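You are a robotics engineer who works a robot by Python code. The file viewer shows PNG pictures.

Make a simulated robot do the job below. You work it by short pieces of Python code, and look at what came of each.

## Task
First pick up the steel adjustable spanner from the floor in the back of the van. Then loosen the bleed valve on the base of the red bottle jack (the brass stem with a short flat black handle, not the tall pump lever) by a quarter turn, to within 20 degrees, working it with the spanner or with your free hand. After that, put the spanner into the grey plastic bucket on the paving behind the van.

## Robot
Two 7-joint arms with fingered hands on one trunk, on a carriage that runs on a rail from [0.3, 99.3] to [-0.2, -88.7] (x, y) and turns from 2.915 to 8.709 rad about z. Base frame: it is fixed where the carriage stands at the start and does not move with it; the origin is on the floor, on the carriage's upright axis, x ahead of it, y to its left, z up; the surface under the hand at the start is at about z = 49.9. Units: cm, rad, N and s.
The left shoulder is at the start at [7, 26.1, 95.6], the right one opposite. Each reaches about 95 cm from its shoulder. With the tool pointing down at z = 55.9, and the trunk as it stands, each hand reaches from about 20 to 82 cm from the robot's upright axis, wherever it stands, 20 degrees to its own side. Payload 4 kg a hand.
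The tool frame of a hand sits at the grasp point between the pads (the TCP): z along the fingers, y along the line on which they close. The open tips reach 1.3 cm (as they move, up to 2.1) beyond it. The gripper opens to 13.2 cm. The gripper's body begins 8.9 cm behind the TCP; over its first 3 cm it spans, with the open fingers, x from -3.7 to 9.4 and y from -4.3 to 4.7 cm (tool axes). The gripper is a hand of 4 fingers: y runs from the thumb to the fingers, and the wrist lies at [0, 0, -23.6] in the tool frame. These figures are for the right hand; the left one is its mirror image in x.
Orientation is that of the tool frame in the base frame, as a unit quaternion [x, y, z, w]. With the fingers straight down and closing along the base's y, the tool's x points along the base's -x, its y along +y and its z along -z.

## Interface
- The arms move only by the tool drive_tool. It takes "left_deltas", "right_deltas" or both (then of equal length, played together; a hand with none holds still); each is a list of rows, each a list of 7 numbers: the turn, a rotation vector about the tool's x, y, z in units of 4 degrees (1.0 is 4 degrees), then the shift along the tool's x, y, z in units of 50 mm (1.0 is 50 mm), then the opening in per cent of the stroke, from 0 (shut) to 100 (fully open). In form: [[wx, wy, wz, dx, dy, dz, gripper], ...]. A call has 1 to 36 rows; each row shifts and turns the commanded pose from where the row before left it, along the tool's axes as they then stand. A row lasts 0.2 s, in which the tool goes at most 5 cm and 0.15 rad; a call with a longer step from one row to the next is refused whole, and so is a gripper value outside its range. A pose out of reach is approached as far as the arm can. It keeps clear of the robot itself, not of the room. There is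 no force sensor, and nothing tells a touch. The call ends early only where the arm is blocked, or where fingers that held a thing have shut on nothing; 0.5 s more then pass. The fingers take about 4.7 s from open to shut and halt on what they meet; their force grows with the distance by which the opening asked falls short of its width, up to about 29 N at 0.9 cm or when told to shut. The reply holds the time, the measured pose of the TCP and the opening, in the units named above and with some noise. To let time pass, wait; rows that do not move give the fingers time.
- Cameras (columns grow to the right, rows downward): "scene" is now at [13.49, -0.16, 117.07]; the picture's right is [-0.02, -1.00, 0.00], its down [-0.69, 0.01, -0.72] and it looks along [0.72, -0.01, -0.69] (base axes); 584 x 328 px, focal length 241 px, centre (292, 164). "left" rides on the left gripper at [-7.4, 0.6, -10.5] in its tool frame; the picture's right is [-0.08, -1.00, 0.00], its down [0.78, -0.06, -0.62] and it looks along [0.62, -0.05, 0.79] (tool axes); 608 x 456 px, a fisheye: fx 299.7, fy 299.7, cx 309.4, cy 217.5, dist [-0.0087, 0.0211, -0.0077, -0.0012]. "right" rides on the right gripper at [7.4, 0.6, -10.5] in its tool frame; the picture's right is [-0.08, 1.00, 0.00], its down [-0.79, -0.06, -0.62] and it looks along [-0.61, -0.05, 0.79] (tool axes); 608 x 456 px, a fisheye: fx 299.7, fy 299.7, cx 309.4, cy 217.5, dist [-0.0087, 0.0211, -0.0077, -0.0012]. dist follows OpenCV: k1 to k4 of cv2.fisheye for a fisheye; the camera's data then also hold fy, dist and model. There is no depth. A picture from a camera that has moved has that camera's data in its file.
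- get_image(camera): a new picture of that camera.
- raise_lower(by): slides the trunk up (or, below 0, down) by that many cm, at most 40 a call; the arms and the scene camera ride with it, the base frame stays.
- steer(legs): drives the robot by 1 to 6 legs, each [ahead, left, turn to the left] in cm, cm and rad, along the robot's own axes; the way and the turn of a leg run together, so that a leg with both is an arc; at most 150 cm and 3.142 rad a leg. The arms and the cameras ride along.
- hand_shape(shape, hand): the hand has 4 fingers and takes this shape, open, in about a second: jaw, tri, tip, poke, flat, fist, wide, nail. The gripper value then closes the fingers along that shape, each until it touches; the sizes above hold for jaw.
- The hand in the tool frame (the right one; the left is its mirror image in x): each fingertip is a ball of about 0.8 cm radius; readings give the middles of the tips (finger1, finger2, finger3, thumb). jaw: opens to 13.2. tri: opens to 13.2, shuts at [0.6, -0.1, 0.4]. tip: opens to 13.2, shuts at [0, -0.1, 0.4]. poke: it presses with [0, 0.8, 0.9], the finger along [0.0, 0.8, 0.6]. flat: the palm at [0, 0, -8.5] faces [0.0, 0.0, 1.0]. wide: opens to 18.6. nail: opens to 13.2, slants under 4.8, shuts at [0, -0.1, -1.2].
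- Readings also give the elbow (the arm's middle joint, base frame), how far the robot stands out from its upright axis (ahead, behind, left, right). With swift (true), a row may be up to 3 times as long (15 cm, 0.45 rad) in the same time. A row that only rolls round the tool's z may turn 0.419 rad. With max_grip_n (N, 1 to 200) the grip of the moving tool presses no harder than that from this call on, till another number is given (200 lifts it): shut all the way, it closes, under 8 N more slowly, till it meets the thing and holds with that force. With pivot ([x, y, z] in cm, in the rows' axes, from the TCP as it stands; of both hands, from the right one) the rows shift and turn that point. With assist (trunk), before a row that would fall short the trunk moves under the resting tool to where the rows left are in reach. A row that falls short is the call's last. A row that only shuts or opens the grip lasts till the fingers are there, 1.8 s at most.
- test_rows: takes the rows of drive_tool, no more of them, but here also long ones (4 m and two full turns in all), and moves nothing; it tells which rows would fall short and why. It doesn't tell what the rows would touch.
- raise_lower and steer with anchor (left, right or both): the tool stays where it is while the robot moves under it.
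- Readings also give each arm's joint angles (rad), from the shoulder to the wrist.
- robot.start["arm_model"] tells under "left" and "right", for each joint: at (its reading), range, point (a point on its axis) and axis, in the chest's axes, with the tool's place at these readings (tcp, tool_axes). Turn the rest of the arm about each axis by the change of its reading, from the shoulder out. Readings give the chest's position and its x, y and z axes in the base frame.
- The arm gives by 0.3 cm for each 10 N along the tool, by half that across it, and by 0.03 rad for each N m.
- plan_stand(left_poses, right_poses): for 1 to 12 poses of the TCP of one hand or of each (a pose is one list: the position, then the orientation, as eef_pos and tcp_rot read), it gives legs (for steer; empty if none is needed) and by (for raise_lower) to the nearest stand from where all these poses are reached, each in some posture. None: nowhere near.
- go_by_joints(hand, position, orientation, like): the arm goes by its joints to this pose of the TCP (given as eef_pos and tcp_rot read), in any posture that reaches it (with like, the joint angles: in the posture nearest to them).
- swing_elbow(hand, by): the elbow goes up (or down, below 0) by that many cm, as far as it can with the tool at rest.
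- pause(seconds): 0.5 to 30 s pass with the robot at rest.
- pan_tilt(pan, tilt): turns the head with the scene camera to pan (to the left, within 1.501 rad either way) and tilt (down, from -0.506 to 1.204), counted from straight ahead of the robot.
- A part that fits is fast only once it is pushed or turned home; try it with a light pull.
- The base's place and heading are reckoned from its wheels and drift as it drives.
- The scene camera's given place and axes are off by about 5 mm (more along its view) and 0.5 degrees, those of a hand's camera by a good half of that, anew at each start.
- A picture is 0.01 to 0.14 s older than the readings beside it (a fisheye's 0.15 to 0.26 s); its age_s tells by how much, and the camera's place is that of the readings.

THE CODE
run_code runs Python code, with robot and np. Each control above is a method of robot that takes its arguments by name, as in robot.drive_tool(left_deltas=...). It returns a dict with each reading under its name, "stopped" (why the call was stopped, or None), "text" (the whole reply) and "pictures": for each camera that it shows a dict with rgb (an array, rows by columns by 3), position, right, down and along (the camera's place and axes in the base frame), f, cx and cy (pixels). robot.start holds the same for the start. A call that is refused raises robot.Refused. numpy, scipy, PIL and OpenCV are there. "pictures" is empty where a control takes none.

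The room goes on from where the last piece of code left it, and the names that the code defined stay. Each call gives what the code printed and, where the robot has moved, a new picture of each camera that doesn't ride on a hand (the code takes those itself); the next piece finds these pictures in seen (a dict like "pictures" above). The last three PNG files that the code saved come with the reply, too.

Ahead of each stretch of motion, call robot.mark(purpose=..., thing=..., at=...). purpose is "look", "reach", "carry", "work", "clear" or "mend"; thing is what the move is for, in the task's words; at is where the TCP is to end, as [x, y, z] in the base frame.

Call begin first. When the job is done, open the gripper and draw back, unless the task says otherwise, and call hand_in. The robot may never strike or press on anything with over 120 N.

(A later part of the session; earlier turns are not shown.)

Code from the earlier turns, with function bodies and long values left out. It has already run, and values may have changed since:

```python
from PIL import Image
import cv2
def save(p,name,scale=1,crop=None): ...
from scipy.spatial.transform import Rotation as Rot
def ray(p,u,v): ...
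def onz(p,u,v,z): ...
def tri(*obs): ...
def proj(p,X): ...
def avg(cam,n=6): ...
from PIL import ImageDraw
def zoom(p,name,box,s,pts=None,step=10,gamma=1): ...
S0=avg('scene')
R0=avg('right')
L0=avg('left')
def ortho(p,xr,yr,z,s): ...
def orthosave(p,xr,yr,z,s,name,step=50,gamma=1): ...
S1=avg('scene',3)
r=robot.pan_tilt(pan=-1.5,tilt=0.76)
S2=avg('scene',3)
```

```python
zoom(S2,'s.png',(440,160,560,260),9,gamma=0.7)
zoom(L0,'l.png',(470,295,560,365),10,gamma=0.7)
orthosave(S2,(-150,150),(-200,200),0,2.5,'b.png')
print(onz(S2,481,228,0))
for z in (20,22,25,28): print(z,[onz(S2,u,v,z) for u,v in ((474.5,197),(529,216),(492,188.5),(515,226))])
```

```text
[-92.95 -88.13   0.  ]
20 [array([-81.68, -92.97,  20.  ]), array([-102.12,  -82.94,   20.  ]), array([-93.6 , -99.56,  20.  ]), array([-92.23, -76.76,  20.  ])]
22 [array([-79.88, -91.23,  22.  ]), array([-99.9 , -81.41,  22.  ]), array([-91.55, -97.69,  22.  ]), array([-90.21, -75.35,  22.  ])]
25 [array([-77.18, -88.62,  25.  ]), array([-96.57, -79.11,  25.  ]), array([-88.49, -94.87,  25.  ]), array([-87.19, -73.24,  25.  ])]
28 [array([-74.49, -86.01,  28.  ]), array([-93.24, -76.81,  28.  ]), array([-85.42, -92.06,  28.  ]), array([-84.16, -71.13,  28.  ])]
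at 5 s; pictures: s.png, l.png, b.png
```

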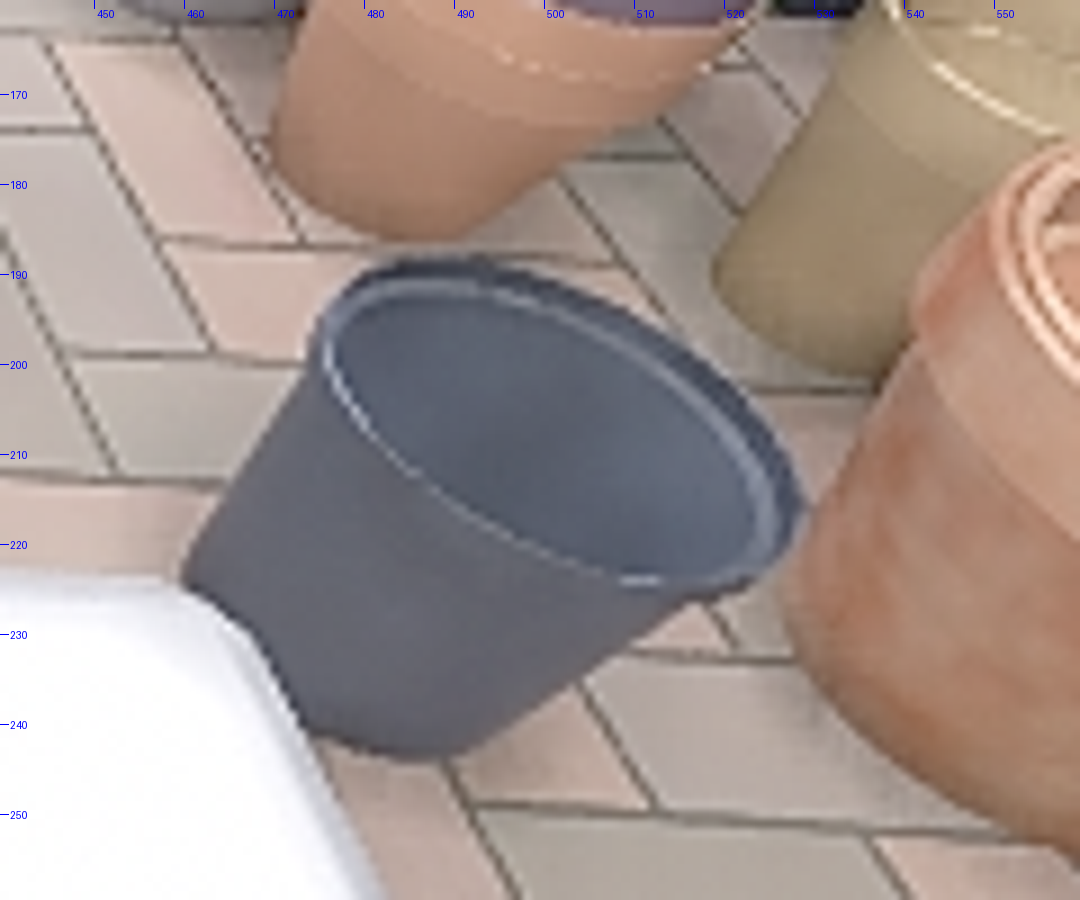

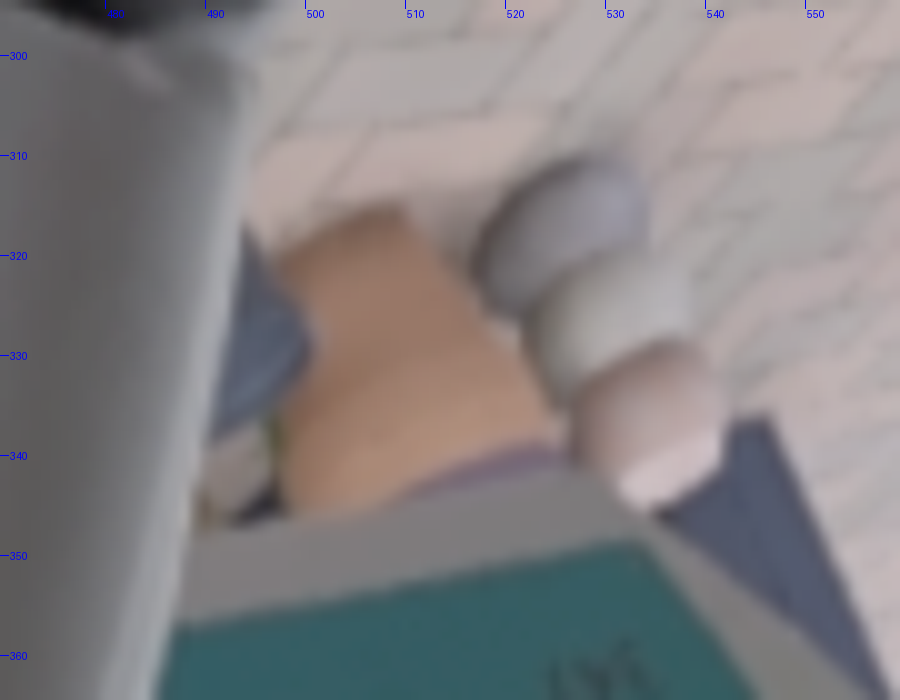

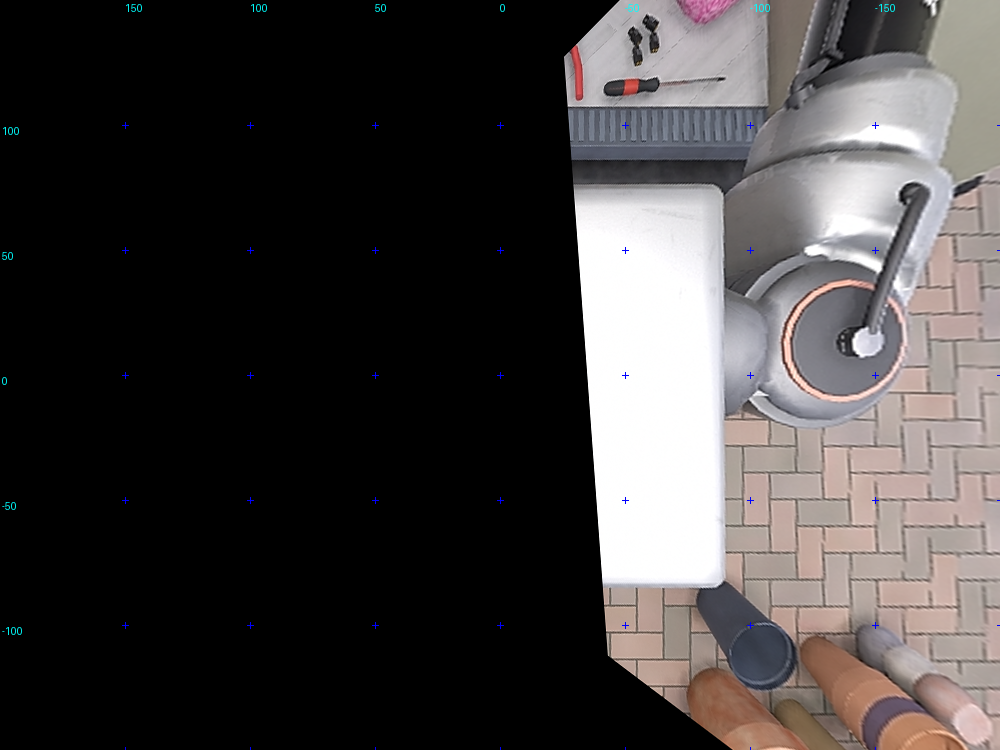

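```python
for n,(u,v) in dict(floorL=(148,187),floorL2=(180,126),floorR=(478,199),floorR2=(391,80),sillL=(150,228),sillR=(494,212)).items(): print(n,onz(S0,u,v,50))
print('pillar bottom inner rear', tri((S0,148,232),(S1,429,226),(L0,267,30)))
print('pillar bottom outer rear', tri((S0,115,232),(S1,414,201)))
print('light bottom inner',tri((S0,85,165),(S1,472,149)))
print('light bottom outer',tri((S0,43,166),(S1,449,131)))
print('sill corner',tri((S0,150,228),(S1,435,226),(L0,283,47)))
print('bumper',tri((S0,113.5,254),(L0,214,53)))
print('right wall bottom rear',tri((S0,494,212),(S2,163,187)))
def Rdown(yaw,tilt=0):
    # yaw: turn about base z from the start orientation; tilt: fingers forward about tool y
    return Rot.from_euler('z',yaw)*Rot.from_euler('y',-tilt)*Rot.from_quat([0,1,0,0])
yaw=np.arctan2(-9.1+3.65,87.61-75.51);print(np.degrees(yaw))
for t in (0,0.2,0.35):
    q=Rdown(yaw,t).as_quat()
    print(t,robot.plan_stand(right_poses=[[77.5,-4.5,51]+list(q),[77.5,-4.5,62]+list(q)])['text'])
q=Rdown(np.pi,0).as_quat()
for t in (0,0.3,0.6):
  for z in (10,20,30):
    print(t,z,robot.plan_stand(right_poses=[[-92,-88,z]+list(Rdown(np.pi,t).as_quat())])['text'])
```

```text
floorL [72.66 51.4  50.  ]
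floorL2 [111.43  51.93  50.  ]
floorR [ 64.81 -66.18  50.  ]
floorR2 [159.73 -65.8   50.  ]
sillL [55.49 43.76 50.  ]
sillR [ 59.32 -68.36  50.  ]
pillar bottom inner rear (array([58.48, 48.25, 43.57]), [0.44, 0.41, 0.06])
pillar bottom outer rear (array([56.51, 56.98, 46.74]), [0.26, 0.26])
light bottom inner (array([56.6 , 49.16, 77.33]), [0.67, 0.67])
light bottom outer (array([54.41, 56.2 , 78.66]), [0.15, 0.15])
sill corner (array([56.09, 44.59, 49.58]), [0.49, 0.44, 0.16])
bumper (array([53.35, 60.08, 37.65]), [0.17, 0.17])
right wall bottom rear (array([ 49.42, -54.58,  62.19]), [1.39, 1.39])
-24.247431206034747
0 legs: [[0.0, 0.0, 1.047]]
by: 0.0
0.2 legs: [[0.0, 0.0, 0.524]]
by: -10.0
0.35 legs: [[0.0, 0.0, 0.524]]
by: -10.0
0 10 legs: None
by: None
0 20 legs: [[-0.2, -75.0, 0.0], [0.0, 0.0, -1.571]]
by: -40.0
0 30 legs: [[-0.2, -75.0, 0.0], [0.0, 0.0, -1.571]]
by: -40.0
0.3 10 legs: [[-0.2, -75.0, 0.0], [0.0, 0.0, -1.571]]
by: -40.0
0.3 20 legs: [[-0.2, -75.0, 0.0], [0.0, 0.0, -1.571]]
by: -40.0
0.3 30 legs: [[-0.2, -75.0, 0.0], [0.0, 0.0, -1.571]]
by: -40.0
0.6 10 legs: [[-0.2, -75.0, 0.0], [0.0, 0.0, -1.571]]
by: -40.0
0.6 20 legs: [[-0.18, -67.76, 0.0], [0.0, 0.0, -1.571]]
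by: -40.0
0.6 30 legs: [[-0.16, -60.26, 0.0], [0.0, 0.0, -1.571]]
by: -40.0
at 5 s; pictures: scene
```

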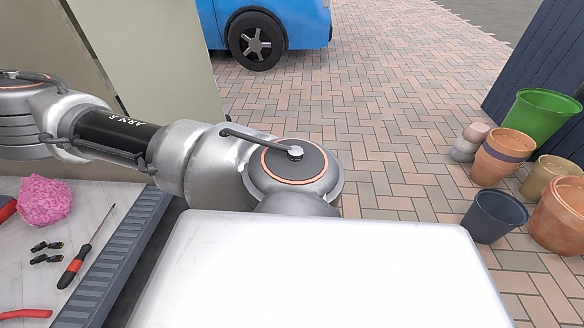

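```python
from scipy.optimize import least_squares
AM=robot.start['arm_model']
def fk(h,q):
    m=AM[h];R=np.eye(3);t=np.zeros(3);pts=[]
    for i in range(7):
        p=np.array(m['point'][i]);a=np.array(m['axis'][i]);a=a/np.linalg.norm(a)
        pts.append(R@p+t)
        Ri=Rot.from_rotvec(a*(q[i]-m['at'][i])).as_matrix()
        t=R@(p-Ri@p)+t;R=R@Ri
    return R@np.array(m['tcp'])+t,R@np.array(m['tool_axes']).T,np.array(pts)
for h in ('left','right'):
    best=0
    for q4 in np.linspace(0.035,1,30):
        q=list(AM[h]['at']);q[3]=q4;p=fk(h,q)[2];d=np.linalg.norm(p[5]-p[1])
        if d>best: best=d;bq=q4
    print(h,best,bq)
for q4 in (0.3,0.4,0.5,0.6,0.8,1.0,1.5,2,2.5):
    q=list(AM[h]['at']);q[3]=q4;p=fk(h,q)[2];print(q4,np.linalg.norm(p[5]-p[1]))
def ik(h,P,R,stand,q0=None,w=0.02):
    y,hd,z=stand;C=Rot.from_euler('z',hd);o=np.array([0,y,z])
    Pc=C.inv().apply(np.array(P)-o);Rc=(C.inv()*R)
    rg=np.array(AM[h]['range']);q0=np.clip(np.array(AM[h]['at'] if q0 is None else q0),rg[:,0]+.01,rg[:,1]-.01)
    def f(q):
        p,Rm,_=fk(h,q)
        return np.r_[p-Pc,20*(Rot.from_matrix(Rm)*Rc.inv()).as_rotvec(),w*(q-q0)]
    s=least_squares(f,q0,bounds=(rg[:,0],rg[:,1]))
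    return s.x,np.linalg.norm(s.fun[:6]),C.apply(fk(h,s.x)[2])+o
for st in [(0,0,85),(0,0,78),(10,0,80),(0,0.3,82),(0,0.4,85),(0,0.5,85),(8,0.3,82)]:
    for t in (0,0.2,0.35):
        q,e,p=ik('right',[78,-4.7,51.2],Rdown(yaw,t),st)
        print(st,t,q,round(e,2),p[3],round(np.linalg.norm(p[5]-p[1]),1))
```

```text
left 71.78077135338161 0.36775862068965515
right 70.57582197952974 0.035
0.3 69.72026508553986
0.4 69.07944870884447
0.5 68.26663485320591
0.6 67.2838792162575
0.8 64.81891705676436
1.0 61.70953596063748
1.5 51.33968214914428
2 37.82119392651942
2.5 22.07284539922038
(0, 0, 85) 0 [ 1.37 -0.18 -0.31  0.12 -2.86  1.39  2.21] 2.69 [ 43.33 -18.47  80.56] 70.7
(0, 0, 85) 0.2 [ 1.37 -0.22 -0.46  0.12 -2.86  1.32  2.28] 0.49 [ 42.94 -16.76  80.65] 70.7
(0, 0, 85) 0.35 [ 1.42 -0.1  -1.55  0.39 -1.95  1.24  2.55] 0.0 [ 43.39 -19.45  79.59] 69.2
(0, 0, 78) 0 [ 1.47 -0.18 -0.29  0.12 -2.86  1.5   2.21] 2.26 [ 43.57 -18.39  77.19] 70.7
(0, 0, 78) 0.2 [ 1.47 -0.22 -0.43  0.13 -2.86  1.44  2.27] 0.03 [ 43.17 -16.67  77.35] 70.7
(0, 0, 78) 0.35 [ 1.52 -0.05 -1.52  0.5  -1.94  1.36  2.58] 0.0 [ 44.01 -21.13  76.2 ] 68.4
(10, 0, 80) 0 [ 1.44 -0.05 -0.29  0.12 -2.86  1.53  2.08] 0.88 [ 44.24 -13.33  78.17] 70.7
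(10, 0, 80) 0.2 [ 1.48  0.13 -1.47  0.51 -1.84  1.4   2.38] 0.0 [ 44.22 -17.86  76.89] 68.3
(10, 0, 80) 0.35 [ 1.48  0.21 -1.5   0.75 -1.96  1.34  2.57] 0.0 [ 43.92 -20.95  76.69] 65.6
(0, 0.3, 82) 0 [ 1.42  0.42 -1.41  0.67 -1.73  1.52  2.53] 0.0 [ 51.43 -24.51  77.07] 66.5
(0, 0.3, 82) 0.2 [ 1.42  0.49 -1.46  0.93 -1.88  1.45  2.74] 0.0 [ 51.26 -27.09  77.35] 63.1
(0, 0.3, 82) 0.35 [ 1.43  0.52 -1.48  1.07 -2.03  1.43  2.88] 0.0 [ 51.14 -28.06  77.43] 60.8
(0, 0.4, 85) 0 [ 1.35  0.61 -1.41  0.83 -1.73  1.48  2.61] 0.0 [ 53.08 -26.36  78.46] 64.4
(0, 0.4, 85) 0.2 [ 1.36  0.66 -1.45  1.05 -1.9   1.41  2.8 ] 0.0 [ 52.85 -28.24  78.95] 61.0
(0, 0.4, 85) 0.35 [ 1.37  0.68 -1.48  1.19 -2.05  1.4   2.94] 0.0 [ 52.74 -28.87  79.04] 58.7
(0, 0.5, 85) 0 [ 1.33  0.8  -1.41  0.98 -1.71  1.47  2.67] 0.0 [ 54.54 -27.91  78.67] 62.0
(0, 0.5, 85) 0.2 [ 1.34  0.84 -1.45  1.18 -1.89  1.41  2.86] 0.0 [ 54.29 -29.3   79.27] 58.5
(0, 0.5, 85) 0.35 [ 1.35  0.85 -1.47  1.31 -2.04  1.41  3.  ] 0.0 [ 54.19 -29.7   79.36] 56.3
(8, 0.3, 82) 0 [ 1.4   0.6  -1.41  0.8  -1.72  1.52  2.48] 0.0 [ 50.5  -23.21  76.97] 64.8
(8, 0.3, 82) 0.2 [ 1.41  0.68 -1.44  1.05 -1.87  1.44  2.68] 0.0 [ 49.87 -25.73  77.32] 61.0
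(8, 0.3, 82) 0.35 [ 1.41  0.71 -1.47  1.2  -2.02  1.41  2.82] 0.0 [ 49.53 -26.8   77.4 ] 58.4
at 5 s; pictures: none, as the robot has not moved
```

```python
for z in (42,46,50):
    print(z,[onz(S0,u,v,z) for u,v in ((500,211),(553,263),(583,290))],[onz(S2,u,v,z) for u,v in ((225,121),)])
# free edge of door: vertical line -> azimuth
for u,v in ((195,0),(208,52),(225,120)):
    o,d=ray(S2,u,v);print(o,d/np.hypot(*d[:2]))
for u,v in ((68,0),(127,110)):
    o,d=ray(S2,u,v);print(o,d/np.hypot(*d[:2]))
a=ortho(S0,(56,96),(-45,10),50,16);b=ortho(R0,(56,96),(-45,10),50,16)
orthosave(S0,(56,96),(-45,30),50,16,'a.png',5);orthosave(R0,(56,96),(-45,30),50,16,'b.png',5)
```

```text
42 [array([ 65.19, -79.03,  42.  ]), array([ 45.39, -83.04,  42.  ]), array([ 37.37, -85.39,  42.  ])] [array([  51.14, -119.44,   42.  ])]
46 [array([ 62.43, -74.82,  46.  ]), array([ 43.69, -78.63,  46.  ]), array([ 36.1 , -80.85,  46.  ])] [array([  48.72, -113.53,   46.  ])]
50 [array([ 59.68, -70.62,  50.  ]), array([ 41.99, -74.21,  50.  ]), array([ 34.83, -76.31,  50.  ])] [array([  46.29, -107.62,   50.  ])]
[  5.62  -8.48 117.1 ] [ 0.39 -0.92 -0.16]
[  5.62  -8.48 117.1 ] [ 0.38 -0.92 -0.32]
[  5.62  -8.48 117.1 ] [ 0.38 -0.93 -0.62]
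[  5.62  -8.48 117.1 ] [ 0.67 -0.74 -0.13]
[  5.62  -8.48 117.1 ] [ 0.67 -0.74 -0.47]
at 5 s; pictures: a.png, b.png
```

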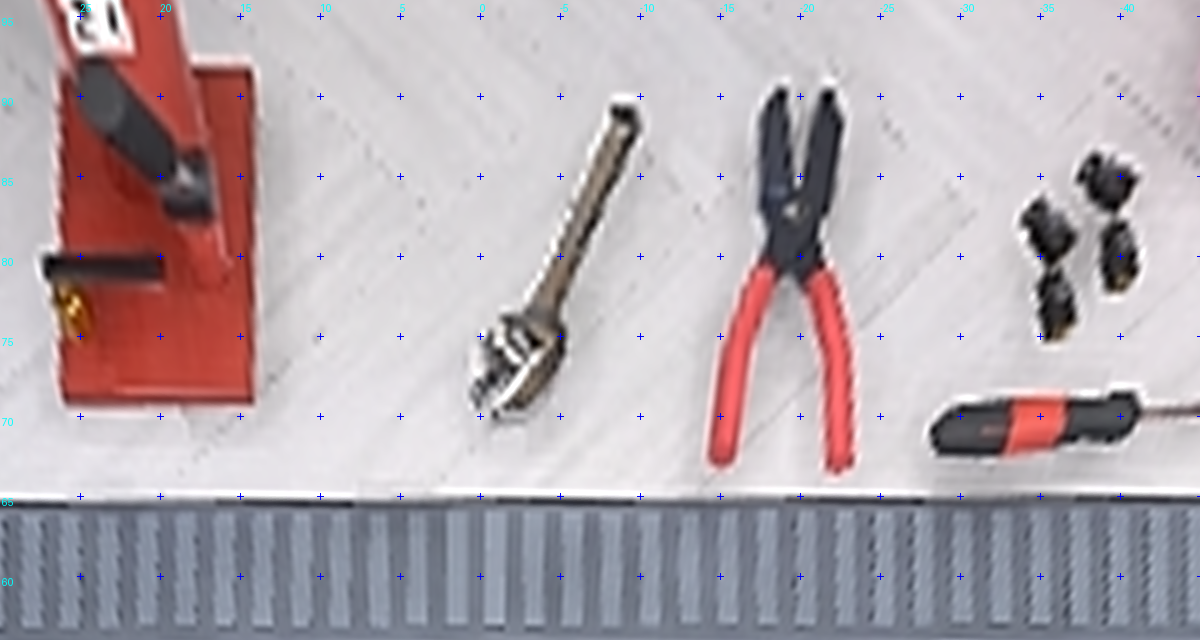

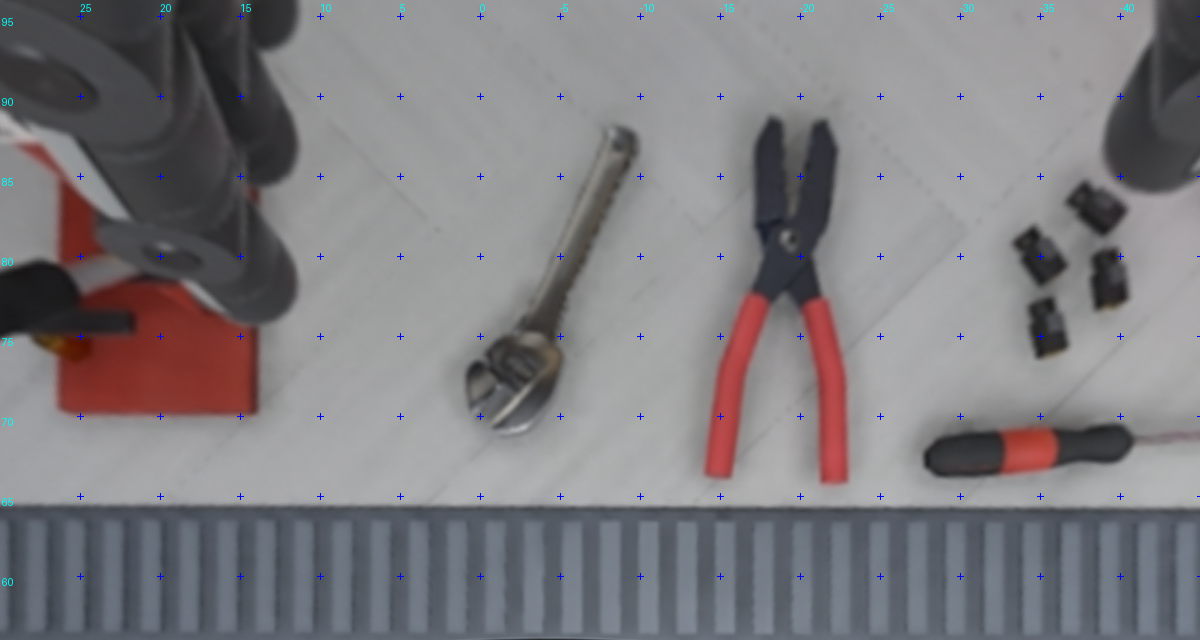

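```python
def brief(r):
    print('stopped',r['stopped'])
    for k in r:
        if k not in('text','pictures','stopped','chest axes'): print(' ',k,np.array(r[k]).tolist())
robot.mark(purpose='reach',thing='steel adjustable spanner',at=[78,-4.7,51.3])
r=robot.pan_tilt(pan=-0.3,tilt=0.76)
r=robot.steer(legs=[[0,0,0.45]],anchor='both')
brief(r)
R1=avg('right');L1=avg('left',3);S3=avg('scene')
orthosave(R1,(56,96),(-45,30),50,16,'b.png',5);save(L1,'l.png',2)
```

```text
stopped None
  time 10.8
  left_eef_pos [53.46, 40.51, 89.62]
  left_tcp_rot [-0.002, 1.0, -0.002, -0.001]
  left_width 13.18
  left_shape jaw
  left_fingertips [[-2.33, 7.44, 0.47], [0.01, 7.47, 0.47], [2.29, 7.39, 0.54], [0.0, -7.66, 0.34]]
  left_joint angles [1.693, 0.335, -1.246, 1.384, 1.623, -1.948, 2.201]
  left_elbow [23.05, 50.77, 101.17]
  right_eef_pos [66.01, -11.75, 83.09]
  right_tcp_rot [-0.002, 1.0, 0.0, 0.003]
  right_width 13.18
  right_shape jaw
  right_fingertips [[2.28, 7.4, 0.49], [-0.05, 7.35, 0.52], [-2.36, 7.46, 0.45], [-0.06, -7.51, 0.43]]
  right_joint angles [1.595, 1.054, -1.295, 1.541, -1.571, 1.868, 2.508]
  right_elbow [50.09, -39.15, 97.03]
  trunk travel left (down, up) [-43.4, 50.6]
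  robot x, y, heading [-0.12, -0.08, 0.449]
  stands out [75.5, 59.0, 113.5, 104.0]
  chest position [0.09, 0.11, 95.78]
  head pan, tilt [-0.3, 0.759]
at 11 s; pictures: scene, b.png, l.png
```

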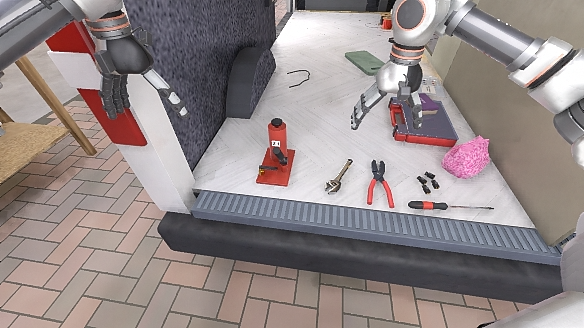

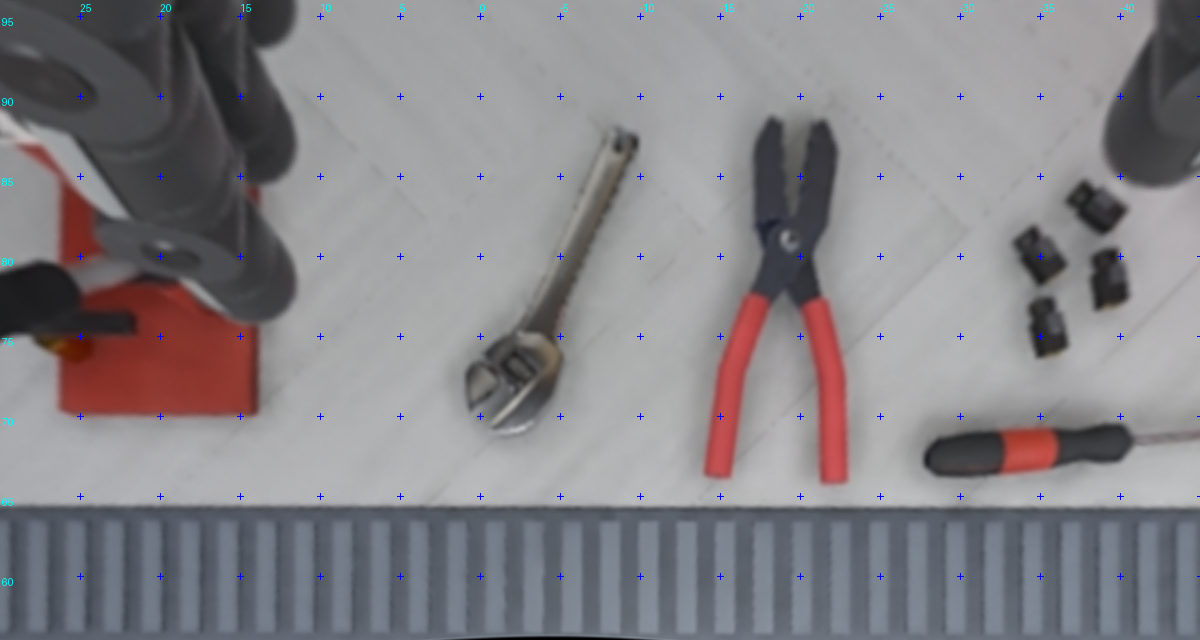

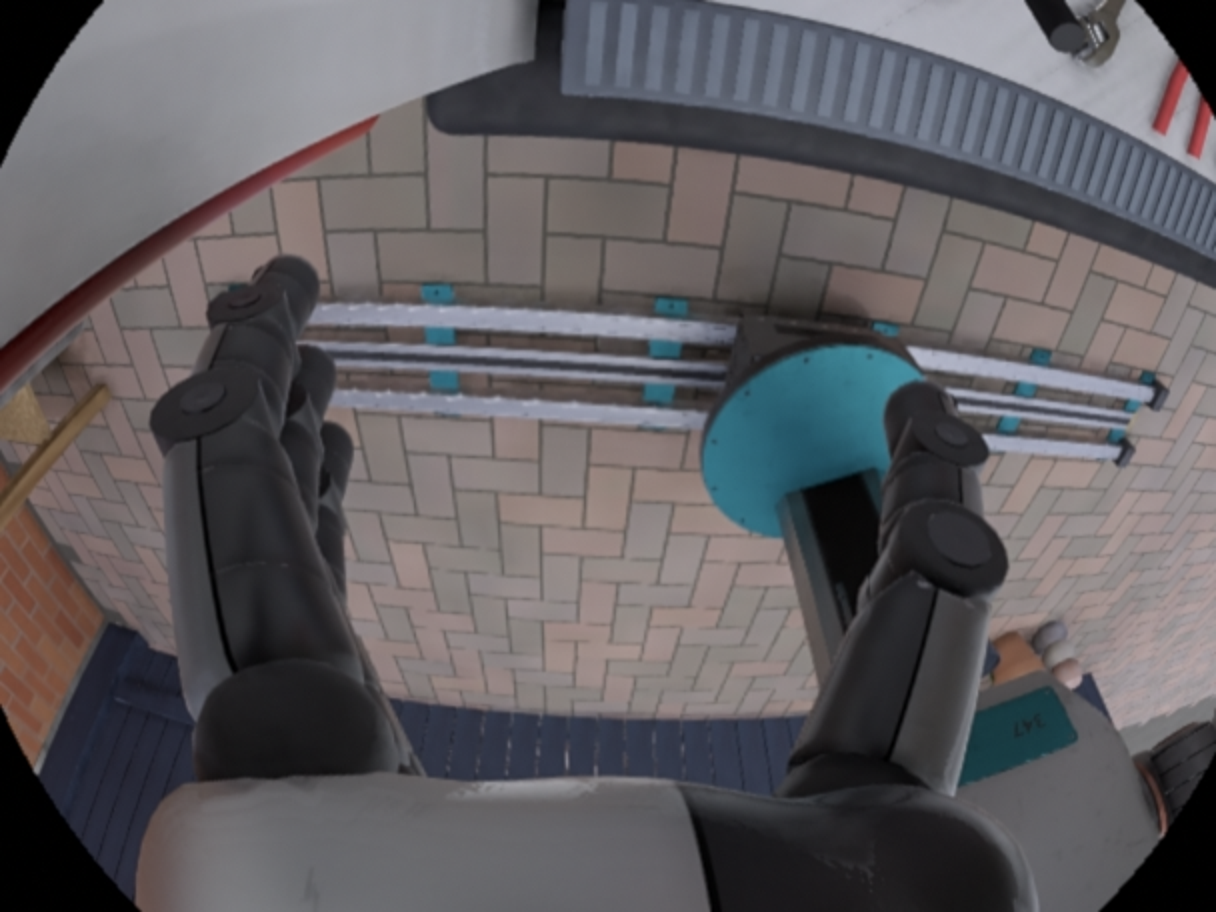

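```python
state={'r':r}
def pose(h,r=None):
    r=r or state['r'];return np.array(r[h+'_eef_pos'],float),Rot.from_quat(r[h+'_tcp_rot'])
def rows_from(P0,Q0,wps):
    rows=[];P,Q=P0,Q0
    for P1,Q1,g in wps:
        w=np.degrees((Q.inv()*Q1).as_rotvec())/4;d=Q.inv().apply(np.array(P1)-P)/5
        rows.append([*map(float,w),*map(float,d),float(g)]);P,Q=np.array(P1),Q1
    return rows
def ease(n):
    t=np.arange(1,n+1)/n;return 0.35*t+0.65*(3*t**2-2*t**3)
def bez(C,s):
    C=[np.array(c,float) for c in C]
    while len(C)>1: C=[a*(1-s)+b*s for a,b in zip(C[:-1],C[1:])]
    return C[0]
def path(h,P1,Q1,g0,g1,n,via=(),start=None):
    P0,Q0=start or pose(h);rv=(Q0.inv()*Q1).as_rotvec()
    return [(bez([P0,*via,P1],s),Q0*Rot.from_rotvec(rv*s),g0+(g1-g0)*min(1,(i+1)/n*1.3)) for i,s in enumerate(ease(n))]
def rows(h,wps): return rows_from(*pose(h),wps)
def drive(**k):
    r=robot.drive_tool(**k);state['r']=r;return r
Qg=Rdown(yaw)
rw=rows('right',path('right',[78,-4.6,58.5],Qg,100,42,14,via=[[77,-5,72]]))
print(robot.test_rows(right_deltas=rw+[[0,0,0,0,0,1.5,42]])['text'])
```

```text
every row is in reach
right fingertips at the last pose, as now bent (base frame): [[79.0, 3.1, 50.5], [81.1, 2.2, 50.5], [83.2, 1.2, 50.5], [74.9, -11.4, 50.6]]
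at 11 s; pictures: scene
```

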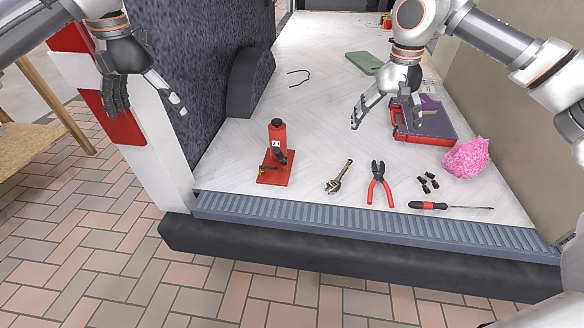

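```python
r=drive(right_deltas=rw);brief(r)
R2=avg('right');save(R2,'r.png',2)
orthosave(R2,(62,92),(-25,10),50,28,'b.png',5)
orthosave(R1,(62,92),(-25,10),50,28,'a.png',5)
```

```text
stopped None
  time 13.9
  left_eef_pos [53.48, 40.49, 89.62]
  left_tcp_rot [-0.002, 1.0, -0.002, -0.001]
  left_width 13.18
  left_shape jaw
  left_fingertips [[-2.33, 7.44, 0.47], [0.01, 7.47, 0.47], [2.29, 7.39, 0.54], [0.0, -7.66, 0.34]]
  left_joint angles [1.691, 0.337, -1.246, 1.384, 1.623, -1.948, 2.203]
  left_elbow [23.05, 50.77, 101.17]
  right_eef_pos [78.0, -4.63, 58.29]
  right_tcp_rot [0.21, 0.978, -0.001, 0.0]
  right_width 5.42
  right_shape jaw
  right_fingertips [[2.27, 3.5, 0.52], [0.01, 3.5, 0.5], [-2.27, 3.49, 0.47], [0.02, -3.64, 0.39]]
  right_joint angles [1.271, 0.681, -1.367, 0.869, -1.758, 1.431, 2.623]
  right_elbow [53.69, -26.59, 87.27]
  right joints allow a turn about the tool's z of [0.349, -5.585]
  trunk travel left (down, up) [-43.4, 50.6]
  robot x, y, heading [-0.12, -0.08, 0.449]
  stands out [75.5, 59.0, 113.5, 104.0]
  chest position [0.09, 0.1, 95.78]
  head pan, tilt [-0.302, 0.759]
at 14 s; pictures: scene, r.png, b.png, a.png
```

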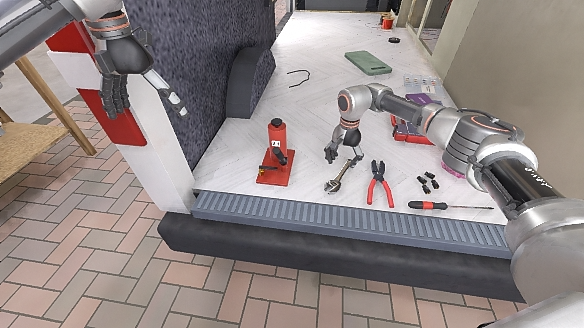

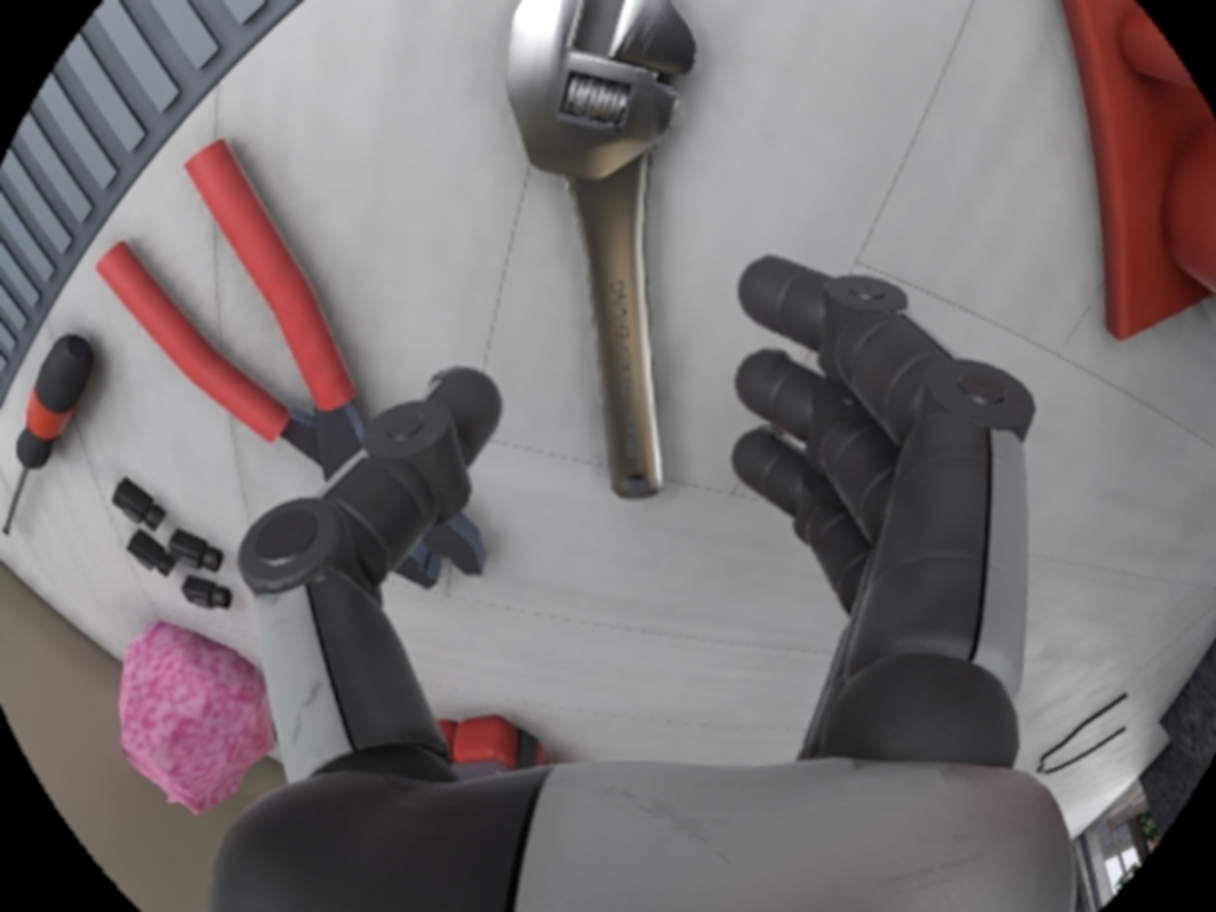

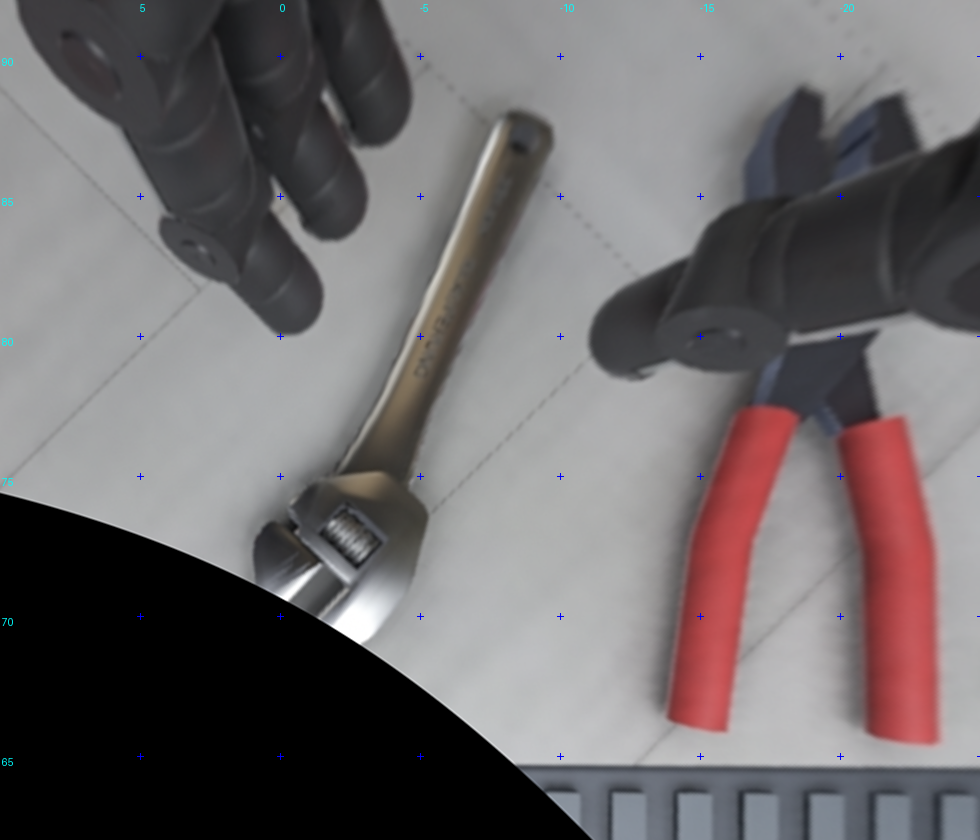

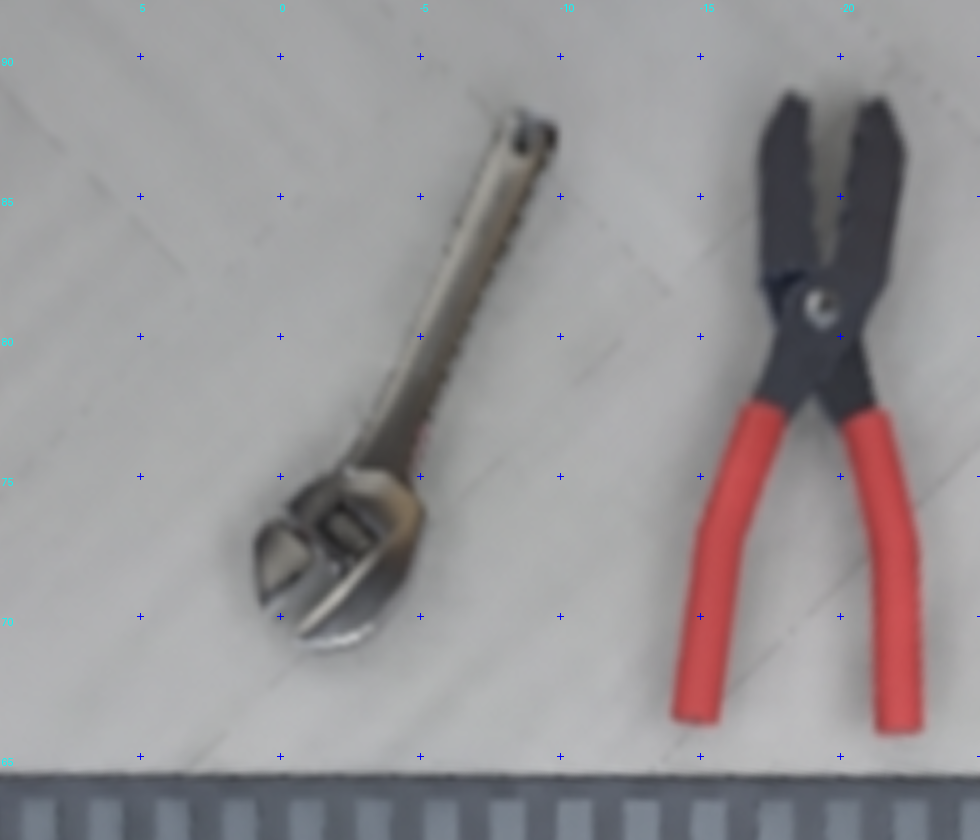

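```python
P,Q=pose('right');tips=Q.apply(np.array(r['right_fingertips']))+P
def sphere_outline(p,c,rad=0.8,n=24):
    d=c-p['position'];d/=np.linalg.norm(d);a=np.cross(d,[0,0,1.]);a/=np.linalg.norm(a);b=np.cross(d,a)
    return [c+rad*(np.cos(t)*a+np.sin(t)*b) for t in np.linspace(0,2*np.pi,n,endpoint=False)]
zoom(R2,'a.png',(190,60,450,270),4,pts=sum([sphere_outline(R2,t) for t in tips],[]),step=20)
def uv(p,x,y,z=50): return (p,*proj(p,[x,y,z])[0])
def o28(p,a,b): return uv(p,92-b/28,10-a/28)
print('worm',tri(o28(R2,351,537),o28(R1,347,532)))
print('hole',tri(o28(R2,520,139),o28(R1,521,140)))
print('seam corner',tri(o28(R2,200,289),uv(R1,81.6,2.8)))
print('jack base far right bottom',onz(R2,557,168.5,49.9),onz(S0,254.6,153.8,49.9))
```

```text
worm (array([72.8 , -2.5 , 50.58]), [0.02, 0.02])
hole (array([87.07, -8.6 , 49.93]), [0.02, 0.02])
seam corner (array([81.84,  2.93, 49.62]), [0.04, 0.04])
jack base far right bottom [90.39 14.42 49.9 ] [90.47 14.11 49.9 ]
at 14 s; pictures: a.png
```

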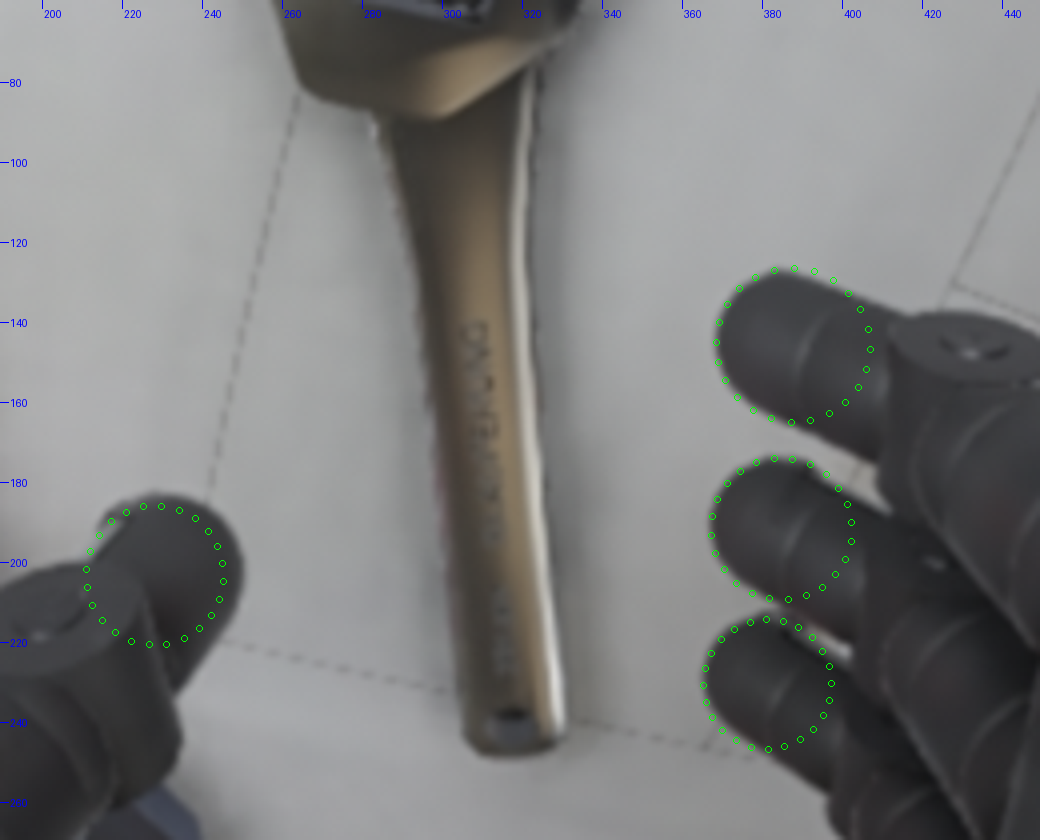

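```python
Qg=Rdown(np.radians(-24))
r=drive(right_deltas=rows('right',path('right',[77.95,-4.55,51.2],Qg,42,32,7)));brief(r)
R3=avg('right');save(R3,'r.png',2)
orthosave(R3,(62,92),(-25,10),50,28,'b.png',5)
```

```text
stopped None
  time 15.6
  left_eef_pos [53.48, 40.49, 89.62]
  left_tcp_rot [-0.002, 1.0, -0.002, -0.001]
  left_width 13.18
  left_shape jaw
  left_fingertips [[-2.33, 7.44, 0.47], [0.01, 7.47, 0.47], [2.29, 7.39, 0.54], [0.0, -7.66, 0.34]]
  left_joint angles [1.691, 0.337, -1.246, 1.384, 1.623, -1.948, 2.203]
  left_elbow [23.05, 50.77, 101.17]
  right_eef_pos [77.97, -4.48, 51.45]
  right_tcp_rot [0.21, 0.978, -0.001, 0.0]
  right_width 4.36
  right_shape jaw
  right_fingertips [[2.23, 2.88, 0.48], [-0.01, 2.98, 0.53], [-2.28, 2.93, 0.49], [-0.05, -3.1, 0.34]]
  right_joint angles [1.18, 0.616, -1.368, 0.74, -1.765, 1.316, 2.56]
  right_elbow [52.88, -24.33, 83.87]
  right joints allow a turn about the tool's z of [0.349, -5.411]
  trunk travel left (down, up) [-43.4, 50.6]
  robot x, y, heading [-0.12, -0.08, 0.449]
  stands out [75.5, 59.0, 113.5, 104.0]
  chest position [0.09, 0.1, 95.78]
  head pan, tilt [-0.3, 0.759]
at 16 s; pictures: scene, r.png, b.png
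```

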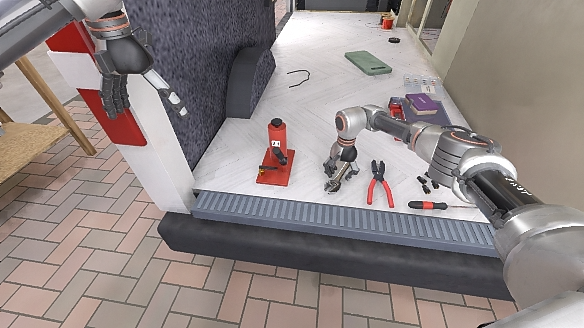

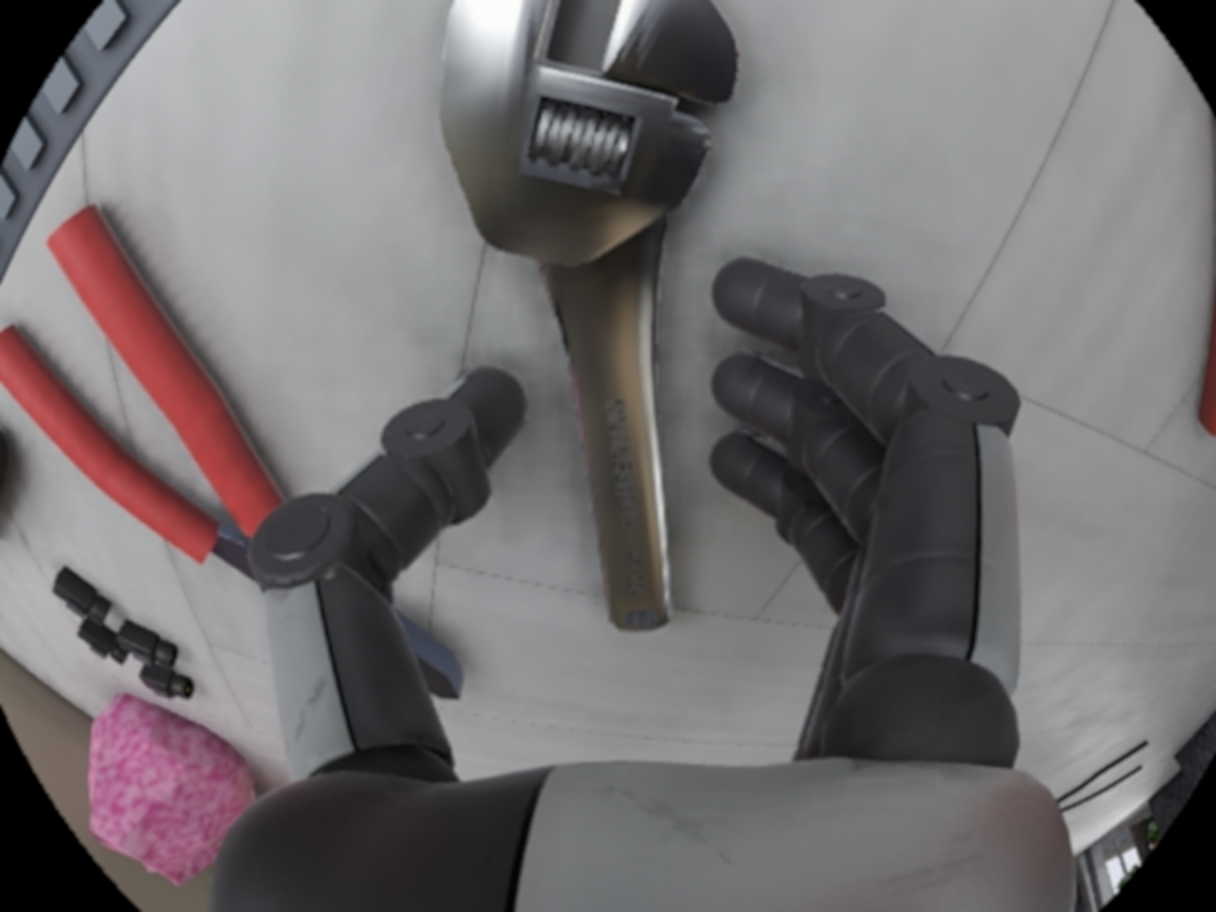

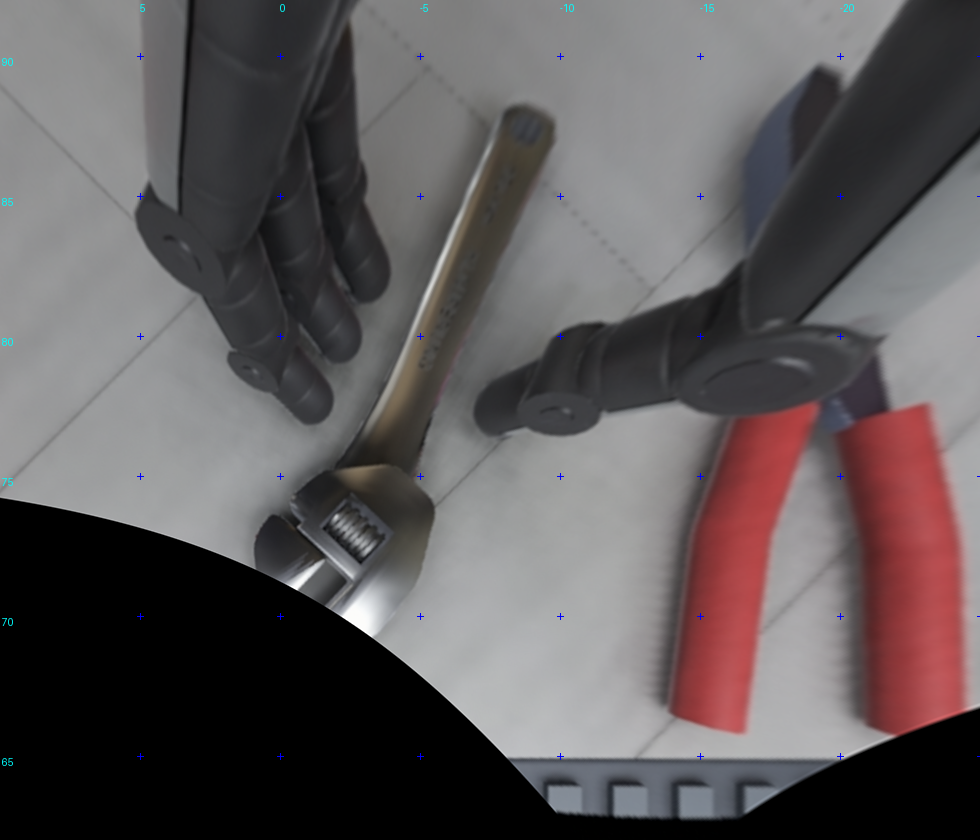

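```python
r=drive(right_deltas=[[0,0,0,0,0,0.05,26],[0,0,0,0,0,0,0],[0,0,0,0,0,0,0]],max_grip_n=20);brief(r)
R4=avg('right',3);save(R4,'r.png',2)
```

```text
stopped None
  time 18.0
  left_eef_pos [53.44, 40.48, 89.64]
  left_tcp_rot [-0.002, 1.0, -0.002, 0.0]
  left_width 13.18
  left_shape jaw
  left_fingertips [[-2.33, 7.44, 0.47], [0.01, 7.47, 0.47], [2.29, 7.39, 0.54], [0.0, -7.66, 0.34]]
  left_joint angles [1.691, 0.337, -1.246, 1.386, 1.623, -1.948, 2.203]
  left_elbow [23.05, 50.77, 101.17]
  right_eef_pos [78.13, -4.54, 51.24]
  right_tcp_rot [0.21, 0.978, 0.0, 0.001]
  right_width 1.93
  right_shape jaw
  right_fingertips [[2.33, 1.61, 0.55], [0.0, 1.5, 0.49], [-2.34, 1.41, 0.5], [-0.01, -1.8, 0.16]]
  right_joint angles [1.178, 0.613, -1.368, 0.733, -1.766, 1.312, 2.559]
  right_elbow [52.85, -24.19, 84.26]
  right joints allow a turn about the tool's z of [0.349, -5.411]
  trunk travel left (down, up) [-43.4, 50.6]
  robot x, y, heading [-0.12, -0.08, 0.449]
  stands out [75.5, 59.0, 113.5, 104.0]
  chest position [0.05, 0.1, 95.78]
  head pan, tilt [-0.302, 0.759]
at 18 s; pictures: scene, r.png
```

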